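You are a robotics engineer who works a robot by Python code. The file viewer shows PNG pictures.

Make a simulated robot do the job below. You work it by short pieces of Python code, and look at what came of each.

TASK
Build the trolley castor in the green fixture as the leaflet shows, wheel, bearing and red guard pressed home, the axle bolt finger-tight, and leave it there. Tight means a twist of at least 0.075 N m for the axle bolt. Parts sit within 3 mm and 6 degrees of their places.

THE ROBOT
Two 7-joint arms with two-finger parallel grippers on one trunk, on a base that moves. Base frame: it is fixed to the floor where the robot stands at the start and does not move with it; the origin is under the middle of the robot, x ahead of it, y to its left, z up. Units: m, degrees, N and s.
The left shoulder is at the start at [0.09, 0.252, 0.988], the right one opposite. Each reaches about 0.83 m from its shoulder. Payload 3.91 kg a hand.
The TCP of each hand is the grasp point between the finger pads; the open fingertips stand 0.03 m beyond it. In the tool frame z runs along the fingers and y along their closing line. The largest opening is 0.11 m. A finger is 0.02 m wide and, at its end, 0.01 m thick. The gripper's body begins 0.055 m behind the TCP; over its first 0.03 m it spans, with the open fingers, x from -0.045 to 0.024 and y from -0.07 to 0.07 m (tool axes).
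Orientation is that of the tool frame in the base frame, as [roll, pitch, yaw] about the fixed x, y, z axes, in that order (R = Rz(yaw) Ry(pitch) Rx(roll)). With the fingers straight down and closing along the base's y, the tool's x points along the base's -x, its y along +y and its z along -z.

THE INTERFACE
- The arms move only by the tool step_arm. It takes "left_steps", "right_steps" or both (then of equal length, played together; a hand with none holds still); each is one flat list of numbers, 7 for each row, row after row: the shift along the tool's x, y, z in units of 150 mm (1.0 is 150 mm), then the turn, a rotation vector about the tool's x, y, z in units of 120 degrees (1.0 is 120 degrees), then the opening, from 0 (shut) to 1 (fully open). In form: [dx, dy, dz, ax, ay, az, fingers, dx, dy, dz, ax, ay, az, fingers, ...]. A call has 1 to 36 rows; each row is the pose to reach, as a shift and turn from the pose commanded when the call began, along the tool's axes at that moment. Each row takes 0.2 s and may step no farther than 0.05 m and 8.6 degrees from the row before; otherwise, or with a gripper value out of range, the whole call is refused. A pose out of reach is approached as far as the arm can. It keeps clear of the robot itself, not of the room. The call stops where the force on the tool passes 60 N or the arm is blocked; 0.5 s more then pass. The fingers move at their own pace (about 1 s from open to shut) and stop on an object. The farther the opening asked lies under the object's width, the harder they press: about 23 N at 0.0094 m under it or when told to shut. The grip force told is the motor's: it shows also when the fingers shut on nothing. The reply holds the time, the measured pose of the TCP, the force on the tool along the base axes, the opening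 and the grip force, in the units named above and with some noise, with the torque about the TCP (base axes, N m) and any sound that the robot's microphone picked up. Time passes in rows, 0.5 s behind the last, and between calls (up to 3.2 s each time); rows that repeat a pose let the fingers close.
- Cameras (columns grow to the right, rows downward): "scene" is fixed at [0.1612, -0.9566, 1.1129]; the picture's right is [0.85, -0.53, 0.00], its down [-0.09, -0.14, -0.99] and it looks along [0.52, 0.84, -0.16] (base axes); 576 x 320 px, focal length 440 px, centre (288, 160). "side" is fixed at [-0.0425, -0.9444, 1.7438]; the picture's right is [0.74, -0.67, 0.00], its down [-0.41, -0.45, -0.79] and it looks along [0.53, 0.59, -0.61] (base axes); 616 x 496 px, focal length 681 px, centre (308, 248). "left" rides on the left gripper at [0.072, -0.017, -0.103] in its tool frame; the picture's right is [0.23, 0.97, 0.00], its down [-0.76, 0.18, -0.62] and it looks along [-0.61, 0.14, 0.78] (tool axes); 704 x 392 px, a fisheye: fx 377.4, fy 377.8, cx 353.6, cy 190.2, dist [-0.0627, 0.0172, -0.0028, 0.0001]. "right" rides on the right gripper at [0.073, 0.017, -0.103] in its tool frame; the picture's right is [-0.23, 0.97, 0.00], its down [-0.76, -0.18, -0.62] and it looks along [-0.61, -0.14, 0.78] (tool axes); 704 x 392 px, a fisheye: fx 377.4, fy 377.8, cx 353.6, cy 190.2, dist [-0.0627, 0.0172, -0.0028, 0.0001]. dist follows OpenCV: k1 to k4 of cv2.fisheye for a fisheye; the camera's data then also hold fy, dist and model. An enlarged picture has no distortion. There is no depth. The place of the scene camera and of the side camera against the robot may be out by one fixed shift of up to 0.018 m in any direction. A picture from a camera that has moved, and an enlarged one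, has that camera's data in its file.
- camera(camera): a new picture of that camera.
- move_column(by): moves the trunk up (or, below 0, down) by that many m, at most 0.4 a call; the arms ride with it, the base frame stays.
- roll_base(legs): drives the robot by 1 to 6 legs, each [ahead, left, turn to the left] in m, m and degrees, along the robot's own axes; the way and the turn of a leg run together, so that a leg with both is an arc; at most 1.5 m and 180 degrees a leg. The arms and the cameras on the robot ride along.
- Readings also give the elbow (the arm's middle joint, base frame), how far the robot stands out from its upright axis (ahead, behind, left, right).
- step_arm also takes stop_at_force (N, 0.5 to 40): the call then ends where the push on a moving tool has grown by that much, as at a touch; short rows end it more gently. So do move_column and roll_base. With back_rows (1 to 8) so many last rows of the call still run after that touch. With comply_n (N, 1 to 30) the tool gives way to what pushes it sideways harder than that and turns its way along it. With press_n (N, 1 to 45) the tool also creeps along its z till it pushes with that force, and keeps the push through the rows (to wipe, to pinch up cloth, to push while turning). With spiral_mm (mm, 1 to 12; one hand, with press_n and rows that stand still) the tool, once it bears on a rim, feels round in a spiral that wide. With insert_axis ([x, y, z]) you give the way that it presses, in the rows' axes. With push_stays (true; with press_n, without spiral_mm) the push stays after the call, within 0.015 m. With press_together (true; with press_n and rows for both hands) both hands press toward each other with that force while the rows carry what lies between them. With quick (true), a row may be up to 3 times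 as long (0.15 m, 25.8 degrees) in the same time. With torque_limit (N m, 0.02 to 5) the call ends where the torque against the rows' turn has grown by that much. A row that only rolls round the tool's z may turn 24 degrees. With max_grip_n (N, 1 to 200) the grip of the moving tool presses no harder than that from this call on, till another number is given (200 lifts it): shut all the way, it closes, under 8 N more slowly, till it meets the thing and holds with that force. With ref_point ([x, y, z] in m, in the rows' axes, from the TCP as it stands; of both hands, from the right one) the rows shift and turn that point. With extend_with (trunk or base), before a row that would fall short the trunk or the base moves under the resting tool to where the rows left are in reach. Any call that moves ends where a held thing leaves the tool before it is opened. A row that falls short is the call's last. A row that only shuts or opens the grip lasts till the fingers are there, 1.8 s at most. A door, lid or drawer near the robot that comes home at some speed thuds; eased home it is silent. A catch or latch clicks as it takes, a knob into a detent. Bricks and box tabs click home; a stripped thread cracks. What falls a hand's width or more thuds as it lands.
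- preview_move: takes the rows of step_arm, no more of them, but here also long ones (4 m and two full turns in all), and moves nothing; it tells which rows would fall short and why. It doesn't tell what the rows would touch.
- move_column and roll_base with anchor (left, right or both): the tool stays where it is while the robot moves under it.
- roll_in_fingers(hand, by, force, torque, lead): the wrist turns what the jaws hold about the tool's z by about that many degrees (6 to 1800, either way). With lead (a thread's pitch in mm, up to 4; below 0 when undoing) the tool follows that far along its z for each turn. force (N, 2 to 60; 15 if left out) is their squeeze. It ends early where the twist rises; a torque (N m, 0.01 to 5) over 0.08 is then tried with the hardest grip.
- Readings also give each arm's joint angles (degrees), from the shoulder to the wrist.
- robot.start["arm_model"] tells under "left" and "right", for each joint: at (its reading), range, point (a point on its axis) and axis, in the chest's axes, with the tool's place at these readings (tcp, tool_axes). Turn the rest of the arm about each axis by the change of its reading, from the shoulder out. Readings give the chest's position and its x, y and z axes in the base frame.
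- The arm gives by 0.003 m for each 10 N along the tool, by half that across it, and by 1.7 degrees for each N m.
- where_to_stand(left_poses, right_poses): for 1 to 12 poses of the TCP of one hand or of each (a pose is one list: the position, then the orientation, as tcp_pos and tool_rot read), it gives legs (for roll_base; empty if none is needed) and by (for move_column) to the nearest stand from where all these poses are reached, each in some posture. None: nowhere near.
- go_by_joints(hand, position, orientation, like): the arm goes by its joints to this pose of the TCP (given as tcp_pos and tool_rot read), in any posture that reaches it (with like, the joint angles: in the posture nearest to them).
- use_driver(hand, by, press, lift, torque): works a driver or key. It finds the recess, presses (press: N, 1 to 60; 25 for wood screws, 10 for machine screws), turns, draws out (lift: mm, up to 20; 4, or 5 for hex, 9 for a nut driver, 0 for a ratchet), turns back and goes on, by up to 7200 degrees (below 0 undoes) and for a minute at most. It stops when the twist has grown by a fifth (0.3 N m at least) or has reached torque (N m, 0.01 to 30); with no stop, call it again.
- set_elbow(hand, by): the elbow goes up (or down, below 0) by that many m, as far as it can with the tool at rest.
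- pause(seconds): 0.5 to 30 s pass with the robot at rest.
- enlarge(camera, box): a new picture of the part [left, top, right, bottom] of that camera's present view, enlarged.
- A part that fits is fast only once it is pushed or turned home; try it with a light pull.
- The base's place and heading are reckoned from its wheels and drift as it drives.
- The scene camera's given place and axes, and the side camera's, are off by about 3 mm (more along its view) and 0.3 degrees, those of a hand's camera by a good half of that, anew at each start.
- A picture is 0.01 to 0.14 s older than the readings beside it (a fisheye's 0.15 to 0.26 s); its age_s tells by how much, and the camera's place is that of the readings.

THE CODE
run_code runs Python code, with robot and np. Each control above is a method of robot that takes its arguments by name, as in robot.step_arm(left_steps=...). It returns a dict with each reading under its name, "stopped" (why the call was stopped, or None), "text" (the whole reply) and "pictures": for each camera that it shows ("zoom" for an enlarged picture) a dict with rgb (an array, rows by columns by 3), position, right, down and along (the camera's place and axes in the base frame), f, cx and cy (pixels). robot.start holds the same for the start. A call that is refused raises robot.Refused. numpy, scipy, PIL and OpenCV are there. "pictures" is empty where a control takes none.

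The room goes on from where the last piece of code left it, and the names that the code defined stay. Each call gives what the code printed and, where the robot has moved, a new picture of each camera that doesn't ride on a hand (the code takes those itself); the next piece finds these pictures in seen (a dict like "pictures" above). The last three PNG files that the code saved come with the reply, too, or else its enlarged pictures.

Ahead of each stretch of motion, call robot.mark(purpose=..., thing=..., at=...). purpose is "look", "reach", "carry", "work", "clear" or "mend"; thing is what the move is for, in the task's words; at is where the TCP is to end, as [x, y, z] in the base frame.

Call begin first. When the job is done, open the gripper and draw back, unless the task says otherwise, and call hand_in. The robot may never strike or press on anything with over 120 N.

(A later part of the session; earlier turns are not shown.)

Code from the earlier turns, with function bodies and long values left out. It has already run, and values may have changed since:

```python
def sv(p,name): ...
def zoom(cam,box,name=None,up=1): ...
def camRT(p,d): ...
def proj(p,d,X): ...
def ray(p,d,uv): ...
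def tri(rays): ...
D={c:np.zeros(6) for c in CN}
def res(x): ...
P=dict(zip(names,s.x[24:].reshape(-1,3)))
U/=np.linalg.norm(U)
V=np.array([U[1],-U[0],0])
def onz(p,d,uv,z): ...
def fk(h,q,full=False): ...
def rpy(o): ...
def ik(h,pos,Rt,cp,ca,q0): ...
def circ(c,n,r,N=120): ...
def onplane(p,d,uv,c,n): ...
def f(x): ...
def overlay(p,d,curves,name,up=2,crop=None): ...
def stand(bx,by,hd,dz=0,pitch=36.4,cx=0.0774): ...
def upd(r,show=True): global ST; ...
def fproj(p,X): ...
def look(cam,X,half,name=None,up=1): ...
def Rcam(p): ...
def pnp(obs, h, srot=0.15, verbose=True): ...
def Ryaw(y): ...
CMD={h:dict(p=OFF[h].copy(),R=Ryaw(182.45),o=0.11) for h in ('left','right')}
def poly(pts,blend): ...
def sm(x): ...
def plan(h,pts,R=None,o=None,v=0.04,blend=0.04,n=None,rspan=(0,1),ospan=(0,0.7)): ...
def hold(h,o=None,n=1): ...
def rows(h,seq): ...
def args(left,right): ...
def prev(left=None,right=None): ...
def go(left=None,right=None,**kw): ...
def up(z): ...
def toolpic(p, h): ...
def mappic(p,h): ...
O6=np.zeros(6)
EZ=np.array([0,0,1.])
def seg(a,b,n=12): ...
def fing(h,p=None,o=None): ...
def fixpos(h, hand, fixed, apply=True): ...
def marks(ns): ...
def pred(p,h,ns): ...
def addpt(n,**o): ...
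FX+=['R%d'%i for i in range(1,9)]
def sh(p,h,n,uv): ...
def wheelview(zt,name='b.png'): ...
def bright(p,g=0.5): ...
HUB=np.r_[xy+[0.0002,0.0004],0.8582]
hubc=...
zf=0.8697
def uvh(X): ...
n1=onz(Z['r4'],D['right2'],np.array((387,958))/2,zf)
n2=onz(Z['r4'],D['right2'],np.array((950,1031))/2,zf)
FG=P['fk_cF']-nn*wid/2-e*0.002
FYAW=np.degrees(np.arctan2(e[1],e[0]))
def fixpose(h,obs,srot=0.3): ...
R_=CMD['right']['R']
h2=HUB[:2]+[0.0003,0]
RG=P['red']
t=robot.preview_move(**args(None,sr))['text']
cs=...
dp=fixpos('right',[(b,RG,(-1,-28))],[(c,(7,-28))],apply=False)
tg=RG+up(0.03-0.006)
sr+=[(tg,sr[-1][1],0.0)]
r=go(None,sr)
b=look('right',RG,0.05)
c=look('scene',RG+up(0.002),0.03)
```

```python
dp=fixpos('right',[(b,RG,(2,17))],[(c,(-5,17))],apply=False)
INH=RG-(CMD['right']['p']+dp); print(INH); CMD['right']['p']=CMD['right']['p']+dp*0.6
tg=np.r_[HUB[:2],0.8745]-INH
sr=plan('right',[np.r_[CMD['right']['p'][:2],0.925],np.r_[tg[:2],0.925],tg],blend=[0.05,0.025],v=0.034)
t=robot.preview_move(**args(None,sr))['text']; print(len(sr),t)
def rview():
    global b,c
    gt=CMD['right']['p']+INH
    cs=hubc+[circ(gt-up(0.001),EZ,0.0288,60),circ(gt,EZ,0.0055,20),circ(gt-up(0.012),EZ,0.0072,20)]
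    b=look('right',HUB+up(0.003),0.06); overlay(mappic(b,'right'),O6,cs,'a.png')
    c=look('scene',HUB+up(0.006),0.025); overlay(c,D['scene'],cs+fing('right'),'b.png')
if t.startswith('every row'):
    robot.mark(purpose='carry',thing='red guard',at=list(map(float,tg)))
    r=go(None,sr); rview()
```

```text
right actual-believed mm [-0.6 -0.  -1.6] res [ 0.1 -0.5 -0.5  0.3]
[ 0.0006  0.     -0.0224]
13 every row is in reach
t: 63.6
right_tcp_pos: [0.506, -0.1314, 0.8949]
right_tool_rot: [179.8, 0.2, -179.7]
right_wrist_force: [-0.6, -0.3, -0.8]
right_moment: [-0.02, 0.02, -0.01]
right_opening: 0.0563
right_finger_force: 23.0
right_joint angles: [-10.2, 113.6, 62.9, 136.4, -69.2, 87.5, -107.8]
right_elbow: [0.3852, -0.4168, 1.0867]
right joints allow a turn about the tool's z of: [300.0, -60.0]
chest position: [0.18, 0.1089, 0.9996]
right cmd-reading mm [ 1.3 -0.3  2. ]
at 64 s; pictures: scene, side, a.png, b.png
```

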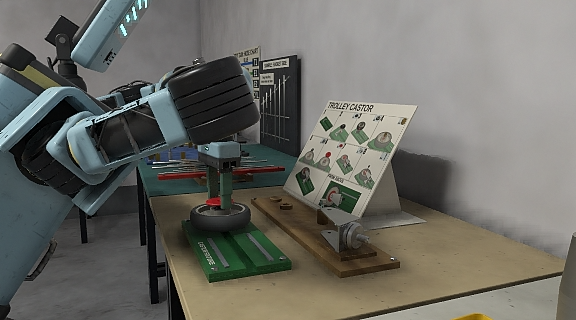

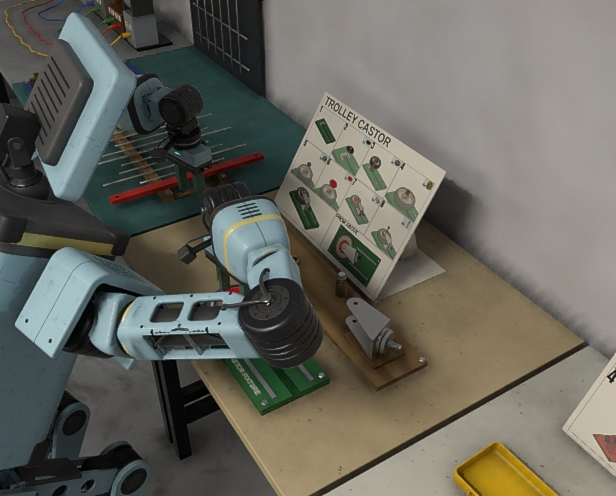

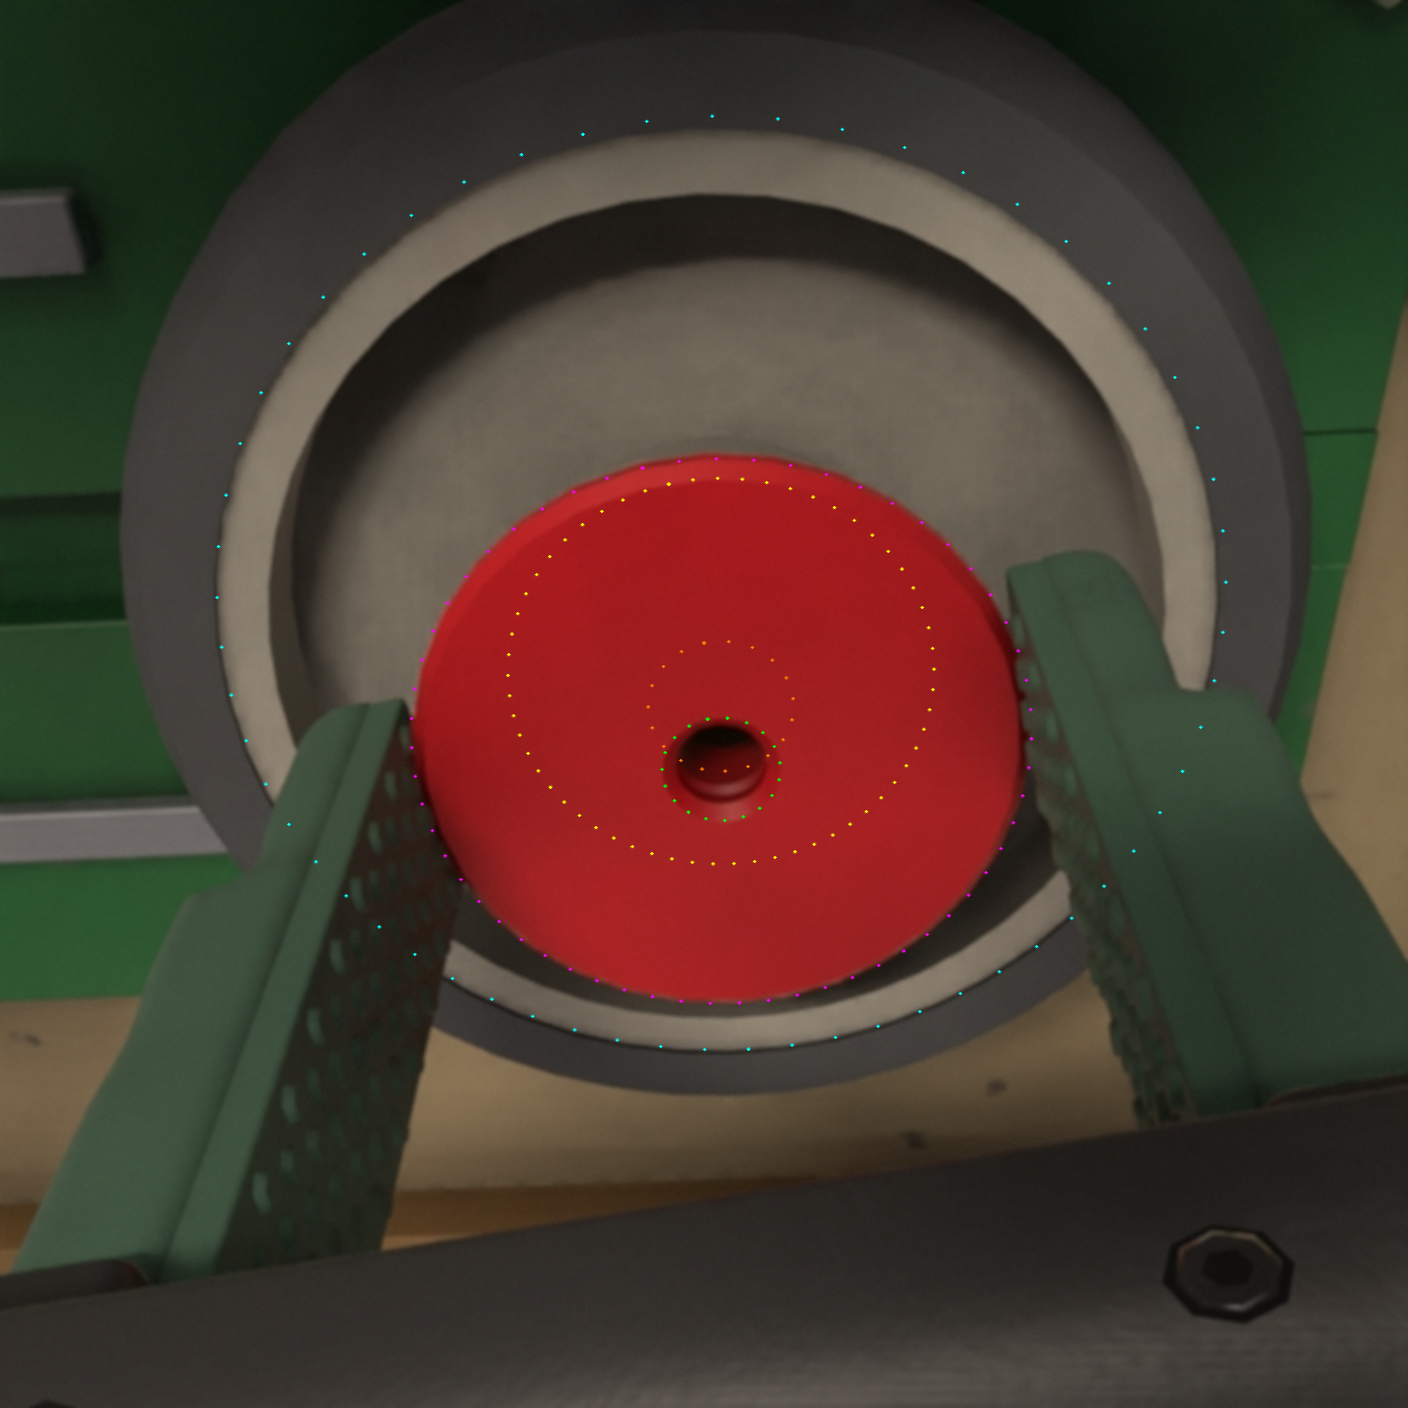

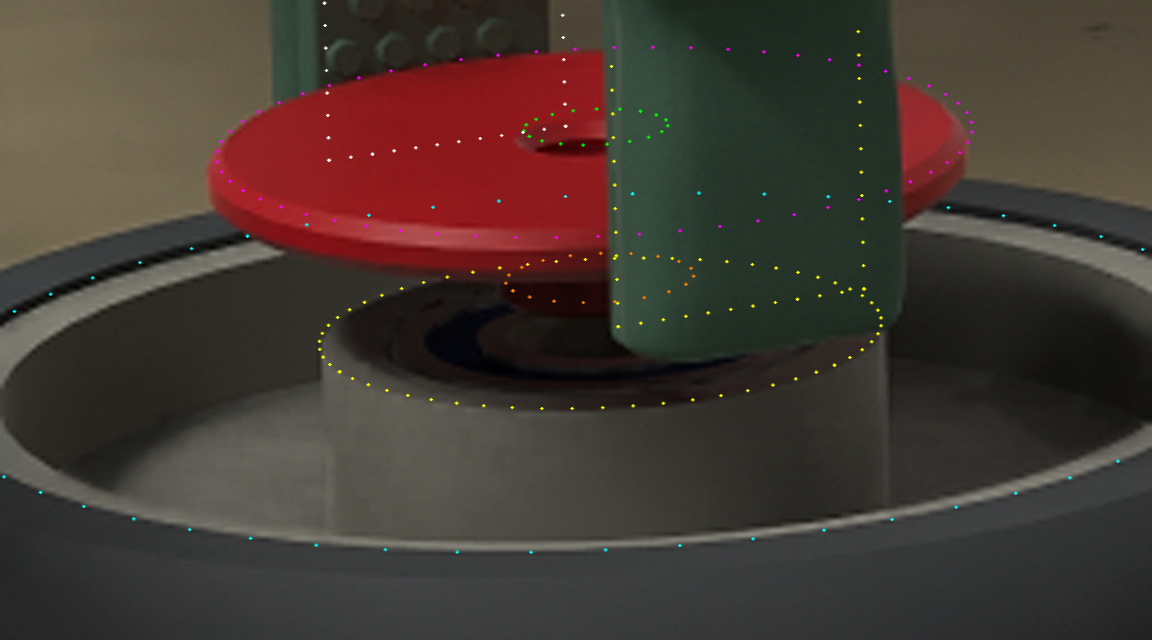

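```python
dp=fixpos('right',[(b,HUB,(-4,7))],[(c,(-9,11))],apply=False); CMD['right']['p']=CMD['right']['p']+dp*[0.5,0.7,1]
R_=CMD['right']['R']
robot.mark(purpose='carry',thing='red guard',at=list(map(float,np.r_[HUB[:2],0.8632]-INH)))
r=go(None,[(np.r_[HUB[:2],z]-INH,R_,0.0) for z in (0.872,0.8703,0.8686,0.8668,0.865,0.8632)],stop_at_force=6)
rview()
```

```text
right actual-believed mm [-0.4  0.5 -0.9] res [-0.   2.   1.3 -0.8]
t: 65.1
right_tcp_pos: [0.5076, -0.1323, 0.8858]
right_tool_rot: [179.8, 0.2, -179.7]
right_wrist_force: [0.3, -0.6, 2.2]
right_moment: [0.0, 0.0, -0.01]
right_opening: 0.0563
right_finger_force: 23.0
right_joint angles: [-11.1, 113.2, 61.9, 136.9, -70.8, 86.5, -107.8]
right_elbow: [0.3857, -0.419, 1.0834]
right joints allow a turn about the tool's z of: [300.0, -60.0]
chest position: [0.18, 0.1089, 0.9996]
right cmd-reading mm [-0.3  0.6 -0.2]
at 65 s; pictures: scene, side, a.png, b.png
```

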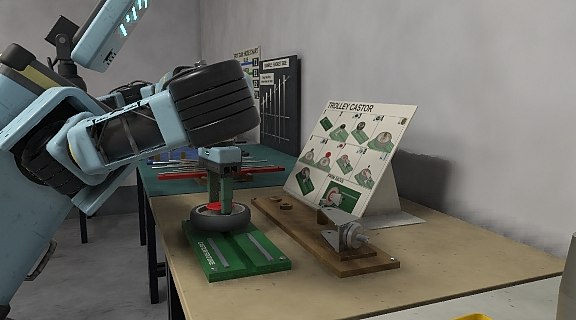

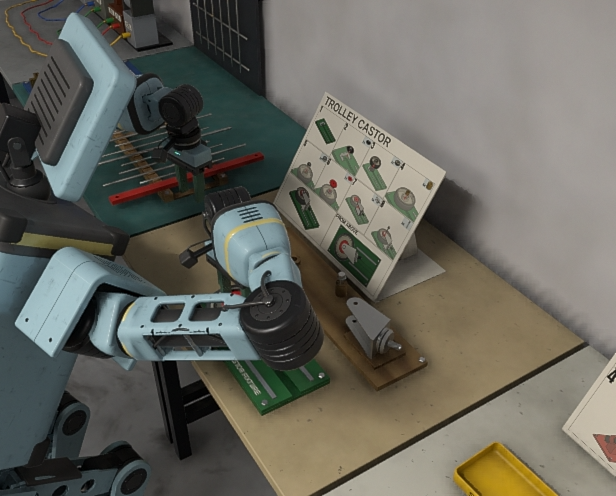

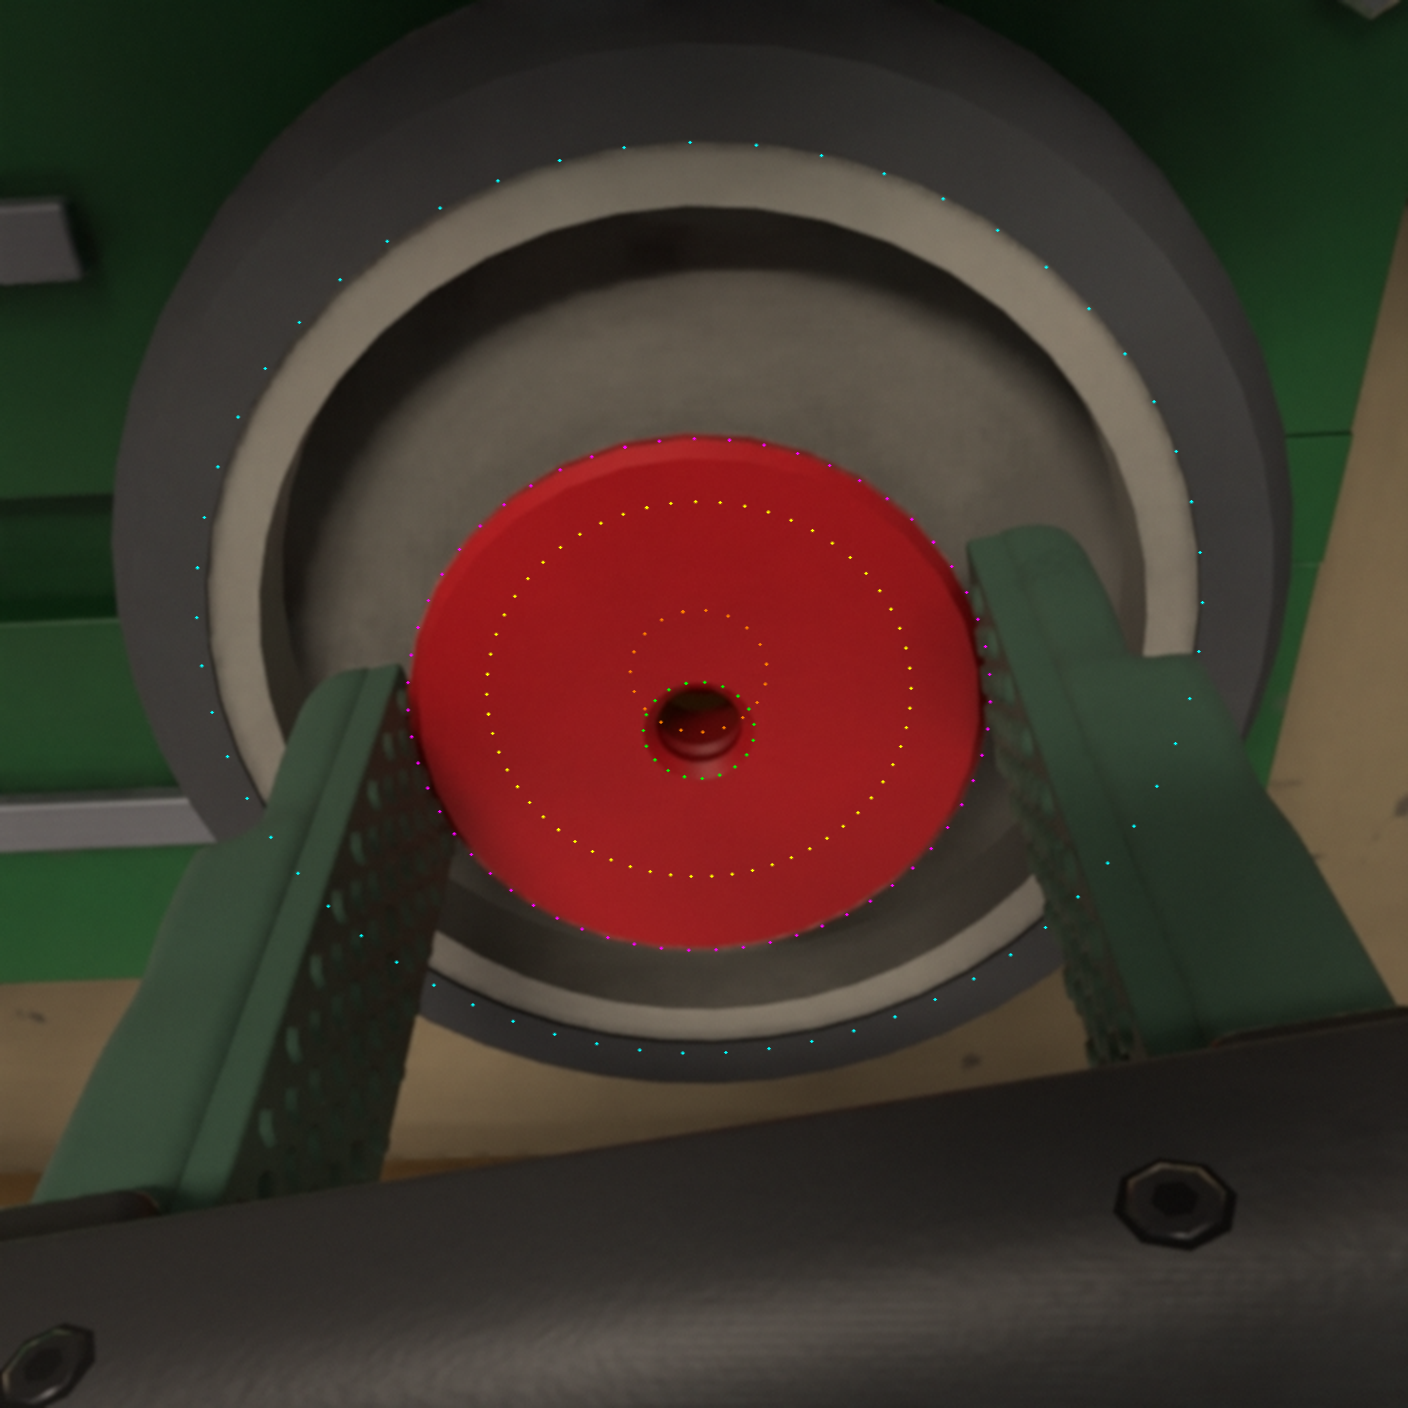

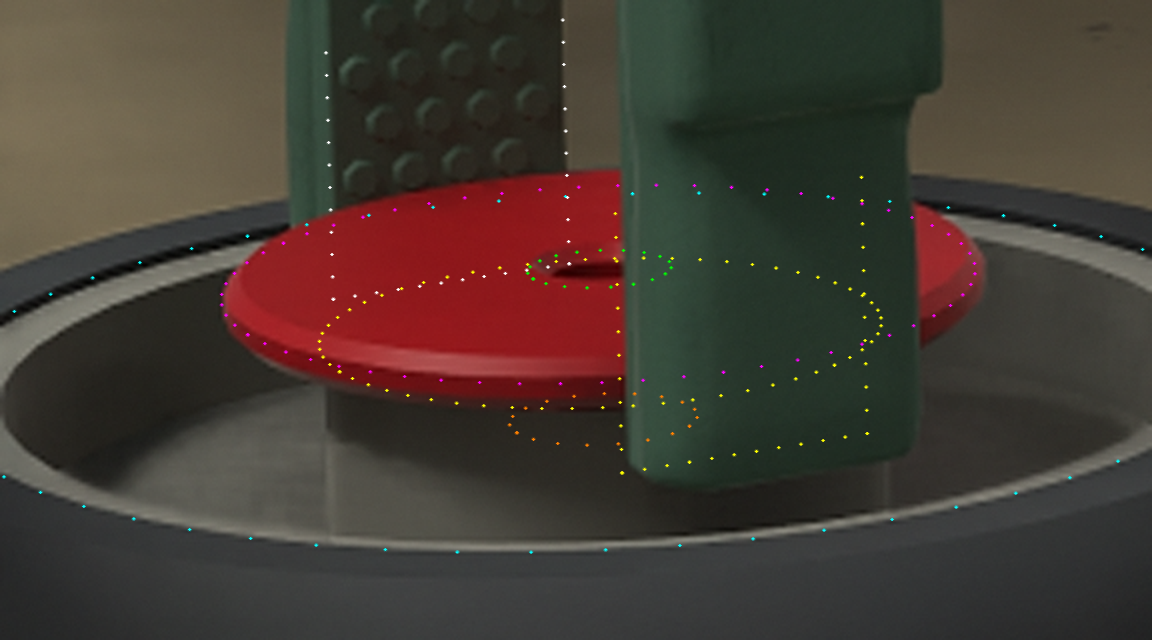

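```python
robot.mark(purpose='work',thing='red guard',at=list(map(float,np.r_[HUB[:2],0.862]-INH)))
r=go(None,hold('right',0.0,9),press_n=34)
CMD['right']['p']=np.r_[HUB[:2],0.8622]-INH
rview()
```

```text
t: 67.0
right_tcp_pos: [0.5071, -0.1312, 0.8735]
right_tool_rot: [179.9, 0.7, -179.8]
right_wrist_force: [-0.9, -2.6, 35.2]
right_mean force: [-0.89, -2.23, 21.6]
right_moment: [-0.04, 0.09, 0.01]
right_opening: 0.0564
right_finger_force: 22.9
right_joint angles: [-12.2, 113.1, 60.5, 137.5, -73.3, 84.9, -107.5]
right_elbow: [0.389, -0.4163, 1.0788]
right joints allow a turn about the tool's z of: [280.0, -60.0]
chest position: [0.1789, 0.1089, 1.0]
heard: snap
right cmd-reading mm [ 0.2 -0.5 12.1]
at 67 s; pictures: scene, side, a.png, b.png
```

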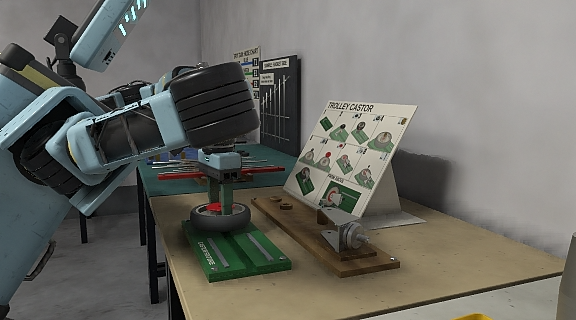

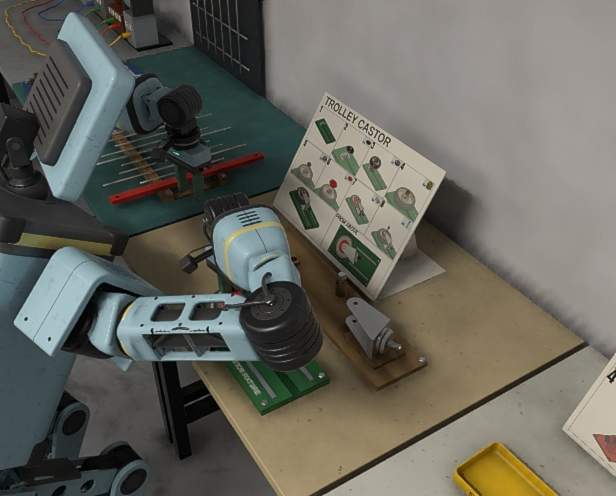

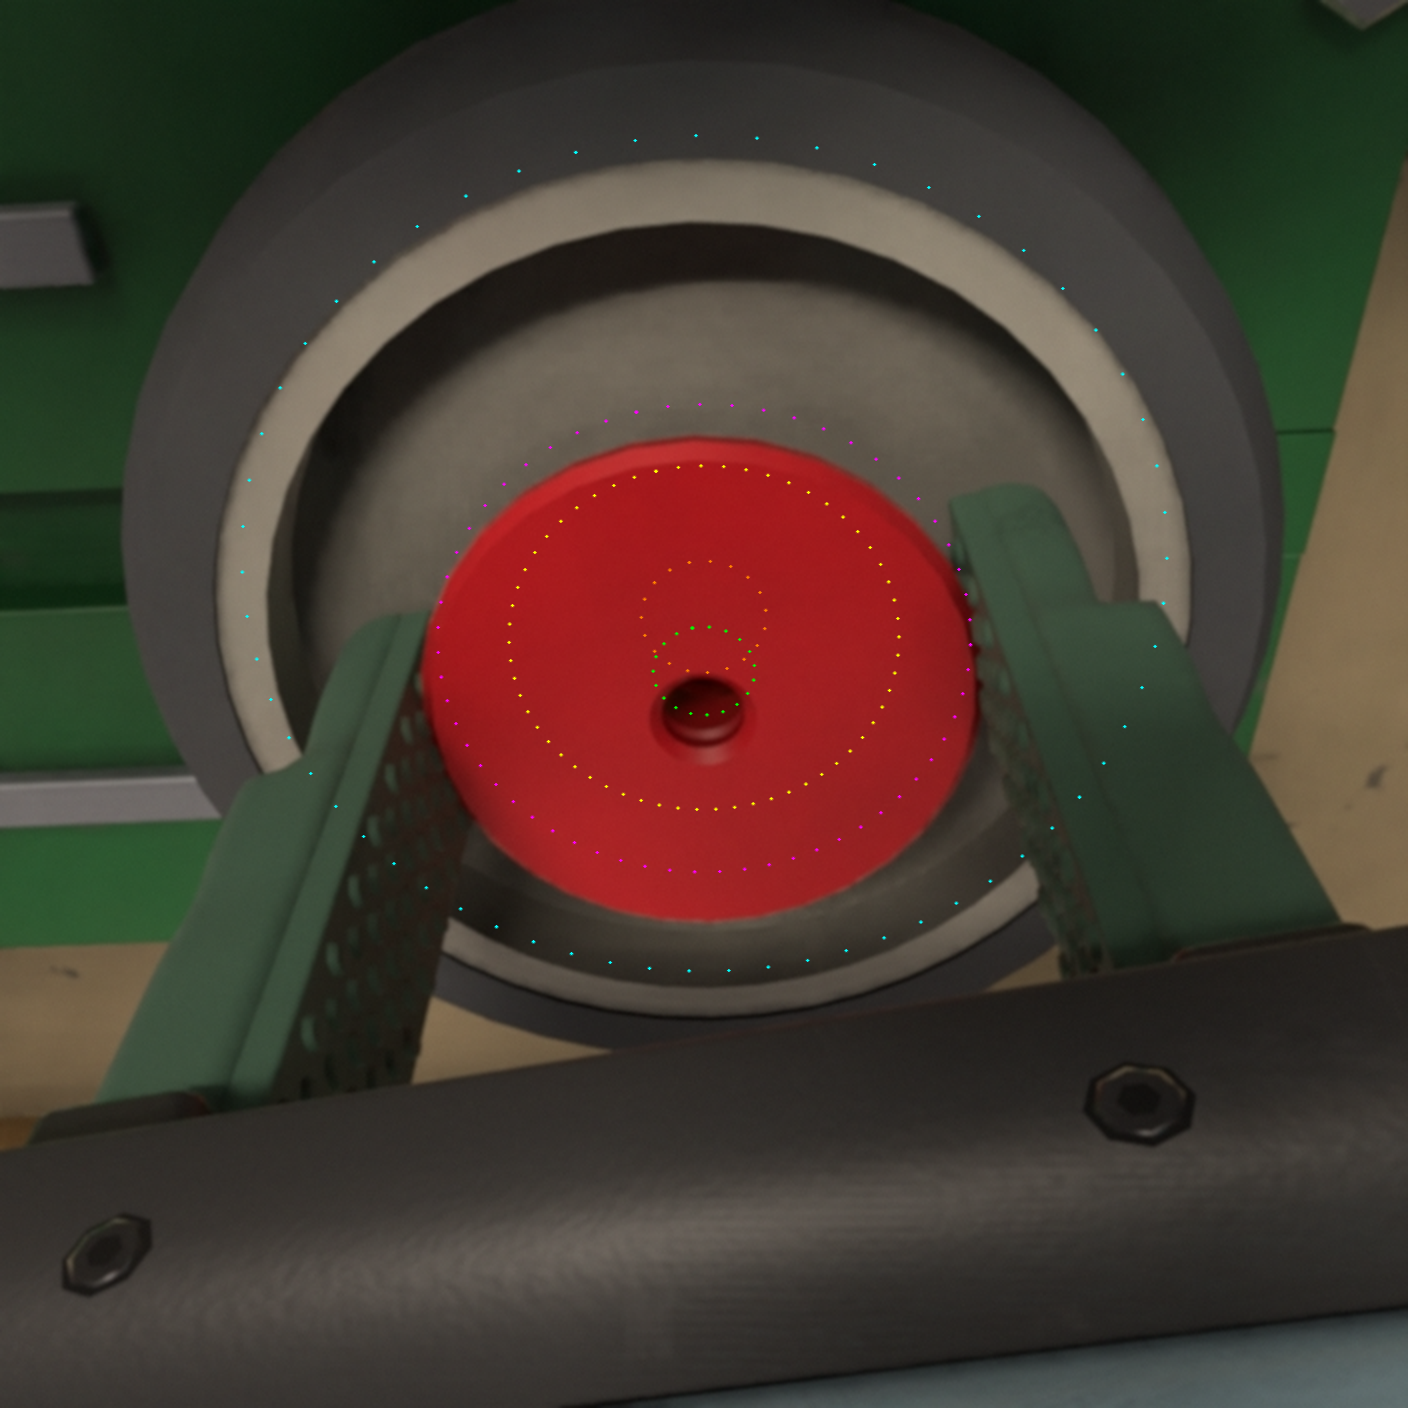

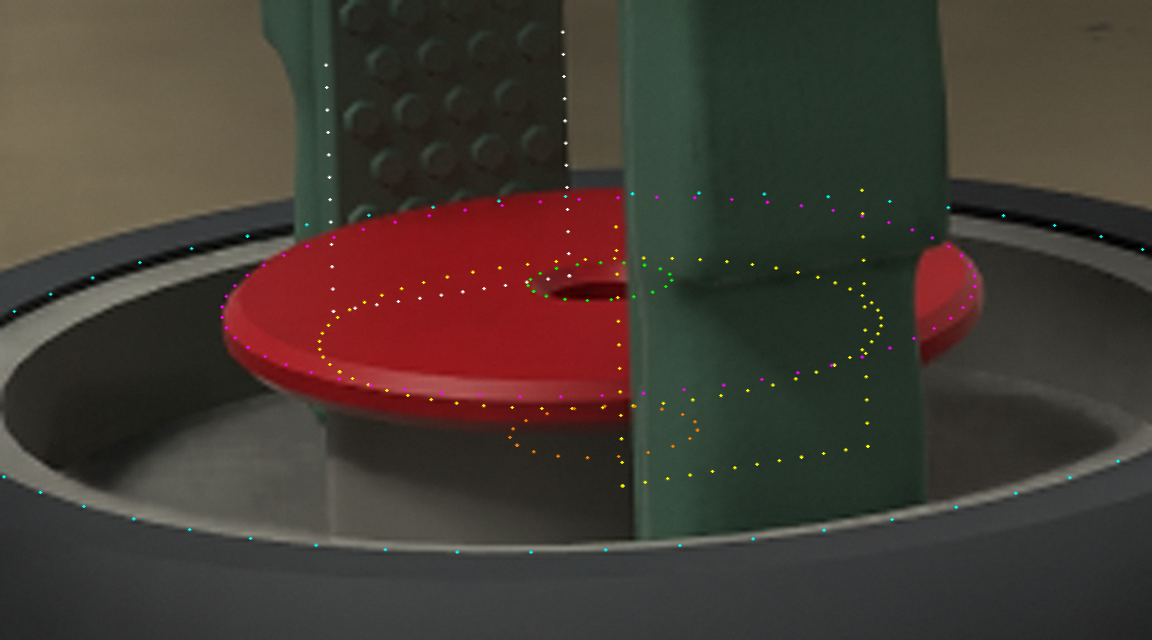

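```python
h2=CMD['right']['p'][:2].copy(); CMD['right']['p']=np.r_[h2,0.8745-0.012]
robot.mark(purpose='work',thing='red guard',at=[float(h2[0]),float(h2[1]),0.8775])
r=go(None,[(np.r_[h2,z],R_,0.0) for z in (0.868,0.873,0.876,0.8775)])
c=look('scene',HUB+up(0.003),0.03); overlay(c,D['scene'],hubc[1:]+[circ(np.r_[HUB[:2],0.8608],EZ,0.0288,60)],'b.png');
```

```text
t: 68.0
right_tcp_pos: [0.5074, -0.1313, 0.8738]
right_tool_rot: [179.9, 0.3, -179.6]
right_wrist_force: [0.3, 0.7, -2.4]
right_moment: [0.02, 0.0, 0.02]
right_opening: 0.0563
right_finger_force: 23.0
right_joint angles: [-11.8, 113.3, 60.4, 137.4, -72.7, 85.0, -107.5]
right_elbow: [0.3874, -0.4167, 1.0817]
right joints allow a turn about the tool's z of: [300.0, -60.0]
chest position: [0.1801, 0.109, 1.0006]
right cmd-reading mm [-0.1 -0.4  3.7]
at 68 s; pictures: scene, side, b.png
```

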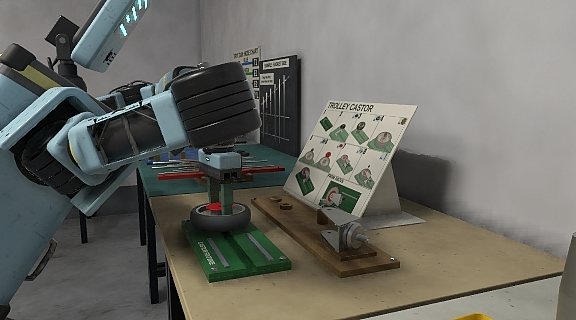

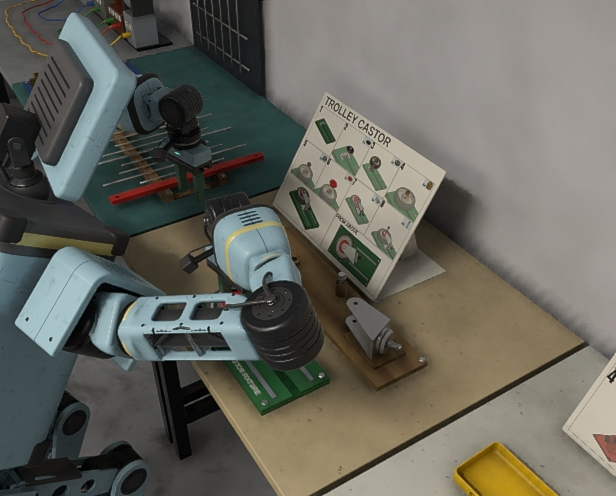

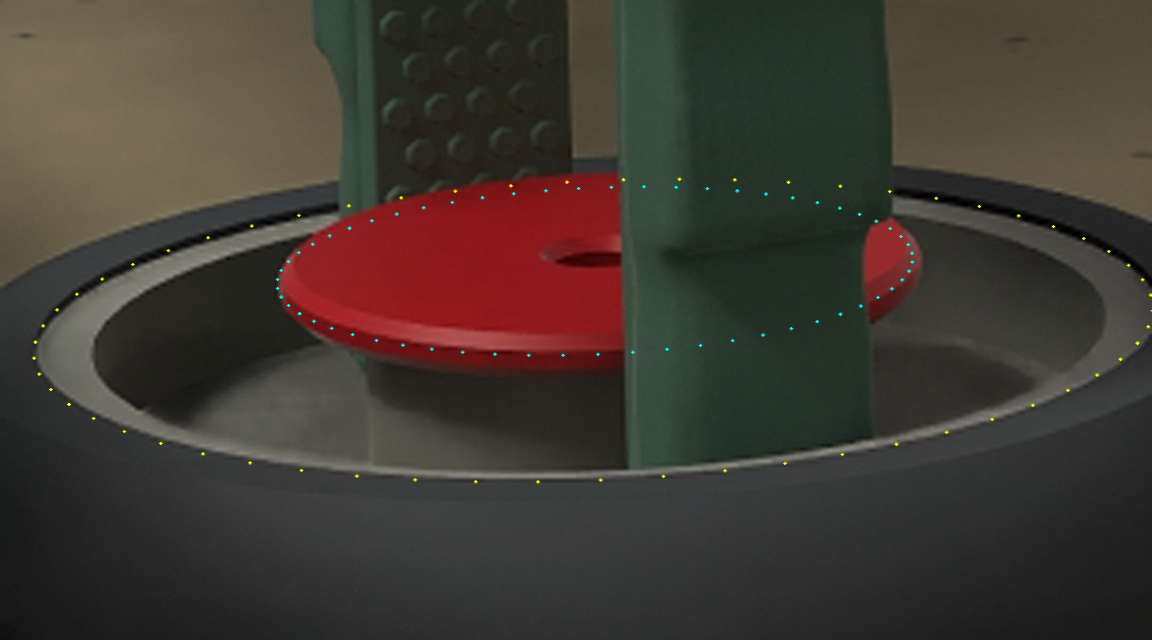

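```python
CMD['right']['p']=np.r_[h2,0.8757]
robot.mark(purpose='clear',thing='red guard',at=[float(h2[0]),float(h2[1]),0.8749])
r=go(None,[(np.r_[h2,0.8749],R_,0.0),(np.r_[h2,0.8749],R_,0.064)])
tg=FG+up(0.042)
sr=plan('right',[np.r_[h2,0.945],np.r_[FG[:2],0.945],tg],R=Ryaw(FYAW),o=0.072,blend=[0.03,0.025],rspan=(0.2,0.95),ospan=(0.4,0.8))
t=robot.preview_move(**args(None,sr))['text']; print(len(sr),t)
FK=dict(hole=P['fk_top'],cF=P['fk_cF'],cN=P['fk_cN'],n1=n1,n2=n2)
def forkcurves(shift=np.zeros(3)):
    hh=np.r_[P['fk_top'][:2],zf]; ft=hh+U*0.0032+V*0.0168
    o_=np.vstack([seg(n1,n2,20),seg(np.r_[P['fk_cF'][:2],zf],ft,16),seg(np.r_[P['fk_cF'][:2],zf],np.r_[P['fk_cN'][:2],zf],14),np.array([hh+0.017*(U*np.cos(a)+V*np.sin(a)) for a in np.linspace(-1.4,1.4,14)]),circ(hh,EZ,0.0045,14)])
    return [o_+shift,o_+shift-up(0.0467)]
if t.startswith('every row'):
    robot.mark(purpose='reach',thing='fork',at=list(map(float,tg)))
    r=go(None,sr)
    b=look('right',FG,0.055); overlay(mappic(b,'right'),O6,forkcurves()[:1],'a.png'); pred(b,'right',['fk_cF','fk_cN'])
    c=look('scene',FG+up(-0.012),0.045); overlay(c,D['scene'],fing('right')+forkcurves(),'b.png')
    s_=look('side',HUB,0.06); overlay(s_,D['side'],hubc[1:]+[circ(np.r_[HUB[:2],0.8608],EZ,0.0288,60),circ(np.r_[HUB[:2],0.8618],EZ,0.0055,20),marks(FX)],'c.png')
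```

```text
t: 68.7
right_tcp_pos: [0.5074, -0.1314, 0.874]
right_tool_rot: [179.8, 0.2, -179.6]
right_wrist_force: [0.2, 0.4, -0.5]
right_moment: [0.0, -0.01, 0.01]
right_opening: 0.0641
right_finger_force: 0.1
right_joint angles: [-11.8, 113.3, 60.3, 137.4, -72.7, 85.0, -107.5]
right_elbow: [0.3874, -0.4167, 1.0817]
right joints allow a turn about the tool's z of: [300.0, -60.0]
chest position: [0.1799, 0.109, 1.0008]
right cmd-reading mm [-0.1 -0.3  0.9]
30 every row is in reach
t: 75.1
right_tcp_pos: [0.6556, -0.3603, 0.9113]
right_tool_rot: [179.8, -0.1, 71.0]
right_wrist_force: [0.3, 0.5, -0.1]
right_moment: [-0.01, 0.02, 0.01]
right_opening: 0.0736
right_finger_force: 0.1
right_joint angles: [-7.3, 106.5, 51.8, 90.1, -78.1, 96.5, -50.9]
right_elbow: [0.3589, -0.4347, 1.0609]
right joints allow a turn about the tool's z of: [220.0, -120.0]
chest position: [0.1804, 0.1091, 0.999]
right cmd-reading mm [-0.  -0.4  0.4]
{'fk_cF': (1035, 648), 'fk_cN': (556, 1066)}
at 75 s; pictures: scene, side, a.png, b.png, c.png
```

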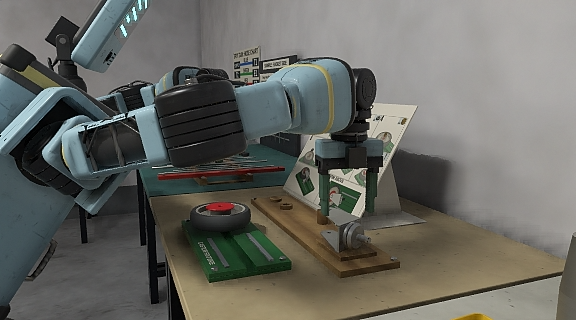

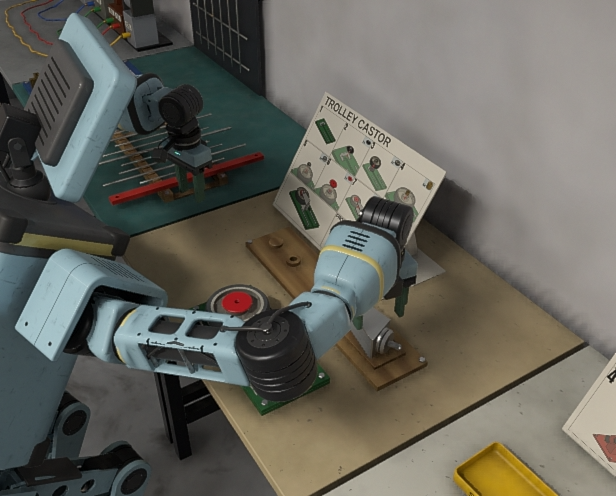

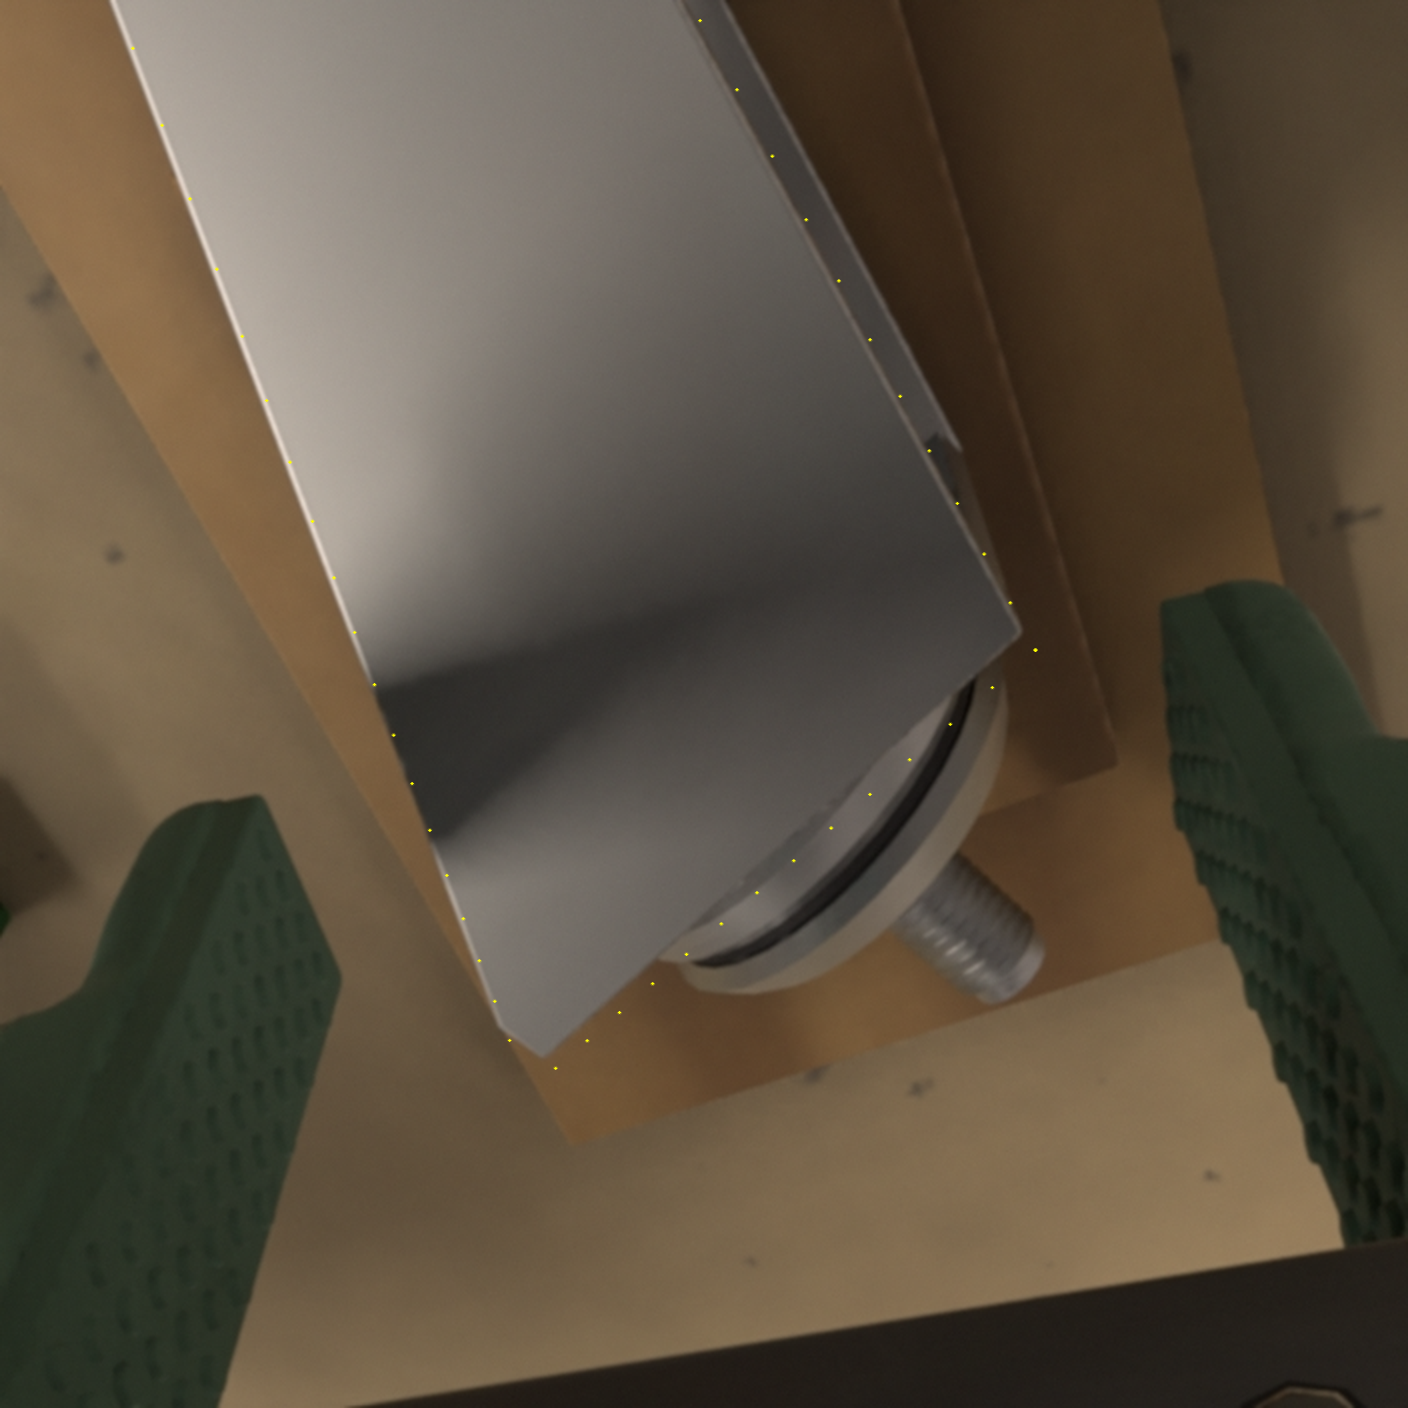

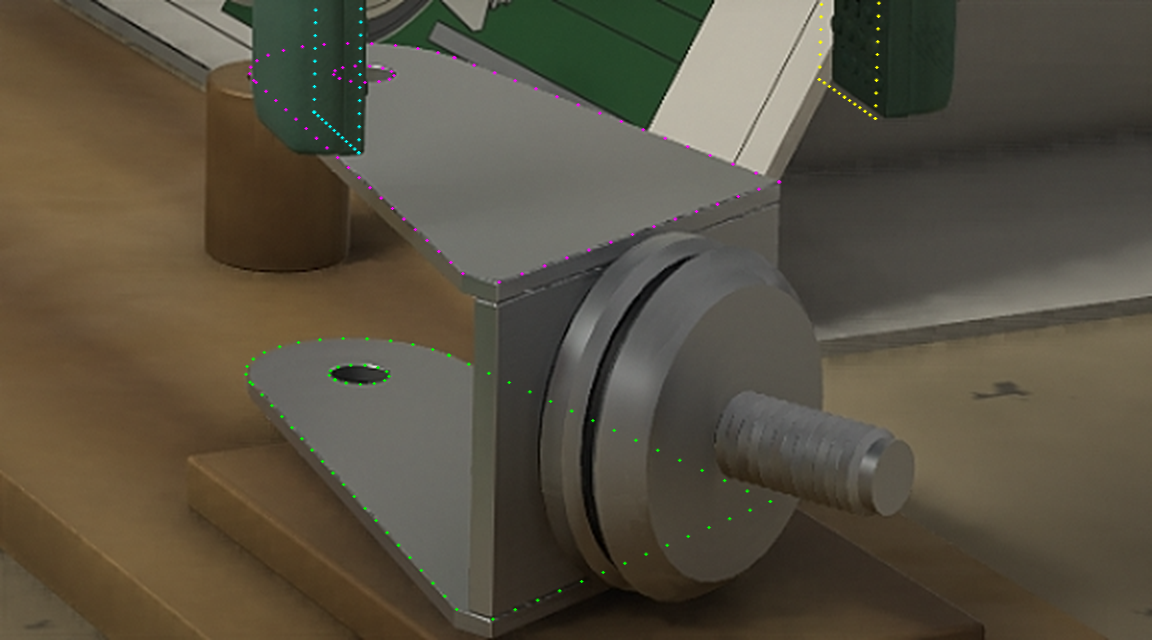

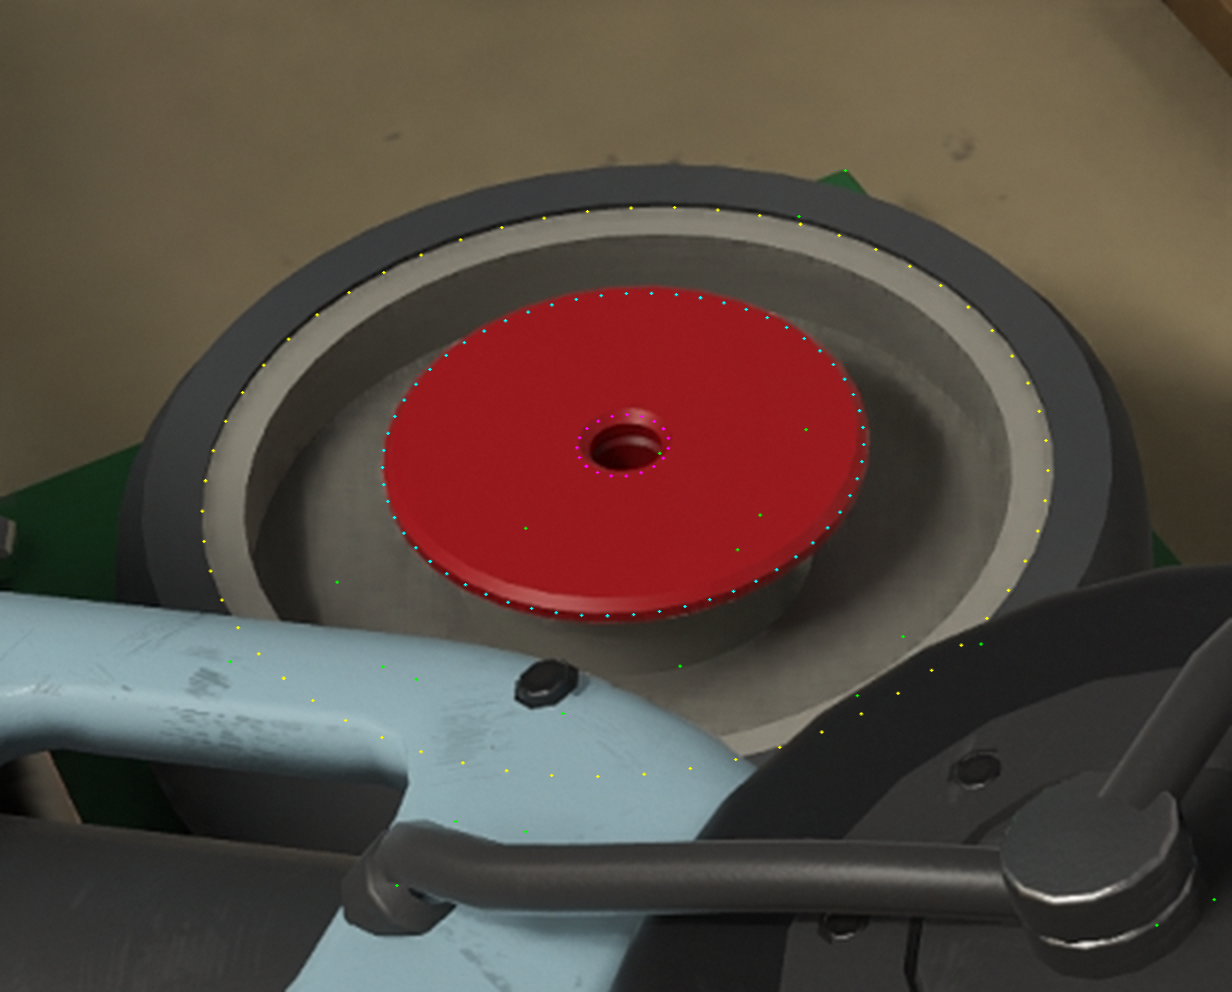

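```python
dp=fixpos('right',[(b,P['fk_cF'],(-14,-17)),(b,P['fk_cN'],(-14,-10))],[(c,(8,-1)),(c,(8,-1))],apply=False); CMD['right']['p']=CMD['right']['p']+dp*[0.8,0.8,1]
tg=FG+up(0.03-0.0075)
robot.mark(purpose='reach',thing='fork',at=list(map(float,tg)))
sr=plan('right',[tg],v=0.011); sr+=[(tg,sr[-1][1],0.0)]
r=go(None,sr)
b=look('right',FG,0.055); overlay(mappic(b,'right'),O6,forkcurves()[:1],'a.png'); pred(b,'right',['fk_cF','fk_cN'])
c=look('scene',FG+up(-0.016),0.045); overlay(c,D['scene'],fing('right')+forkcurves(),'b.png');
```

```text
right actual-believed mm [ 0.4 -1.6  0.5] res [ 0.8  1.8  1.9 -2.   1.9  0.3  1.9  0.3]
t: 76.9
right_tcp_pos: [0.656, -0.3583, 0.8915]
right_tool_rot: [179.8, -0.1, 70.9]
right_wrist_force: [-0.2, 0.3, -0.6]
right_moment: [-0.01, 0.03, -0.01]
right_opening: 0.0569
right_finger_force: 22.7
right_joint angles: [-8.6, 105.8, 50.6, 91.5, -78.9, 93.9, -50.2]
right_elbow: [0.3589, -0.438, 1.0519]
right joints allow a turn about the tool's z of: [220.0, -120.0]
chest position: [0.1804, 0.1091, 0.999]
right cmd-reading mm [-0.4 -2.4  0.7]
{'fk_cF': (1003, 659), 'fk_cN': (535, 1047)}
at 77 s; pictures: scene, side, a.png, b.png
```

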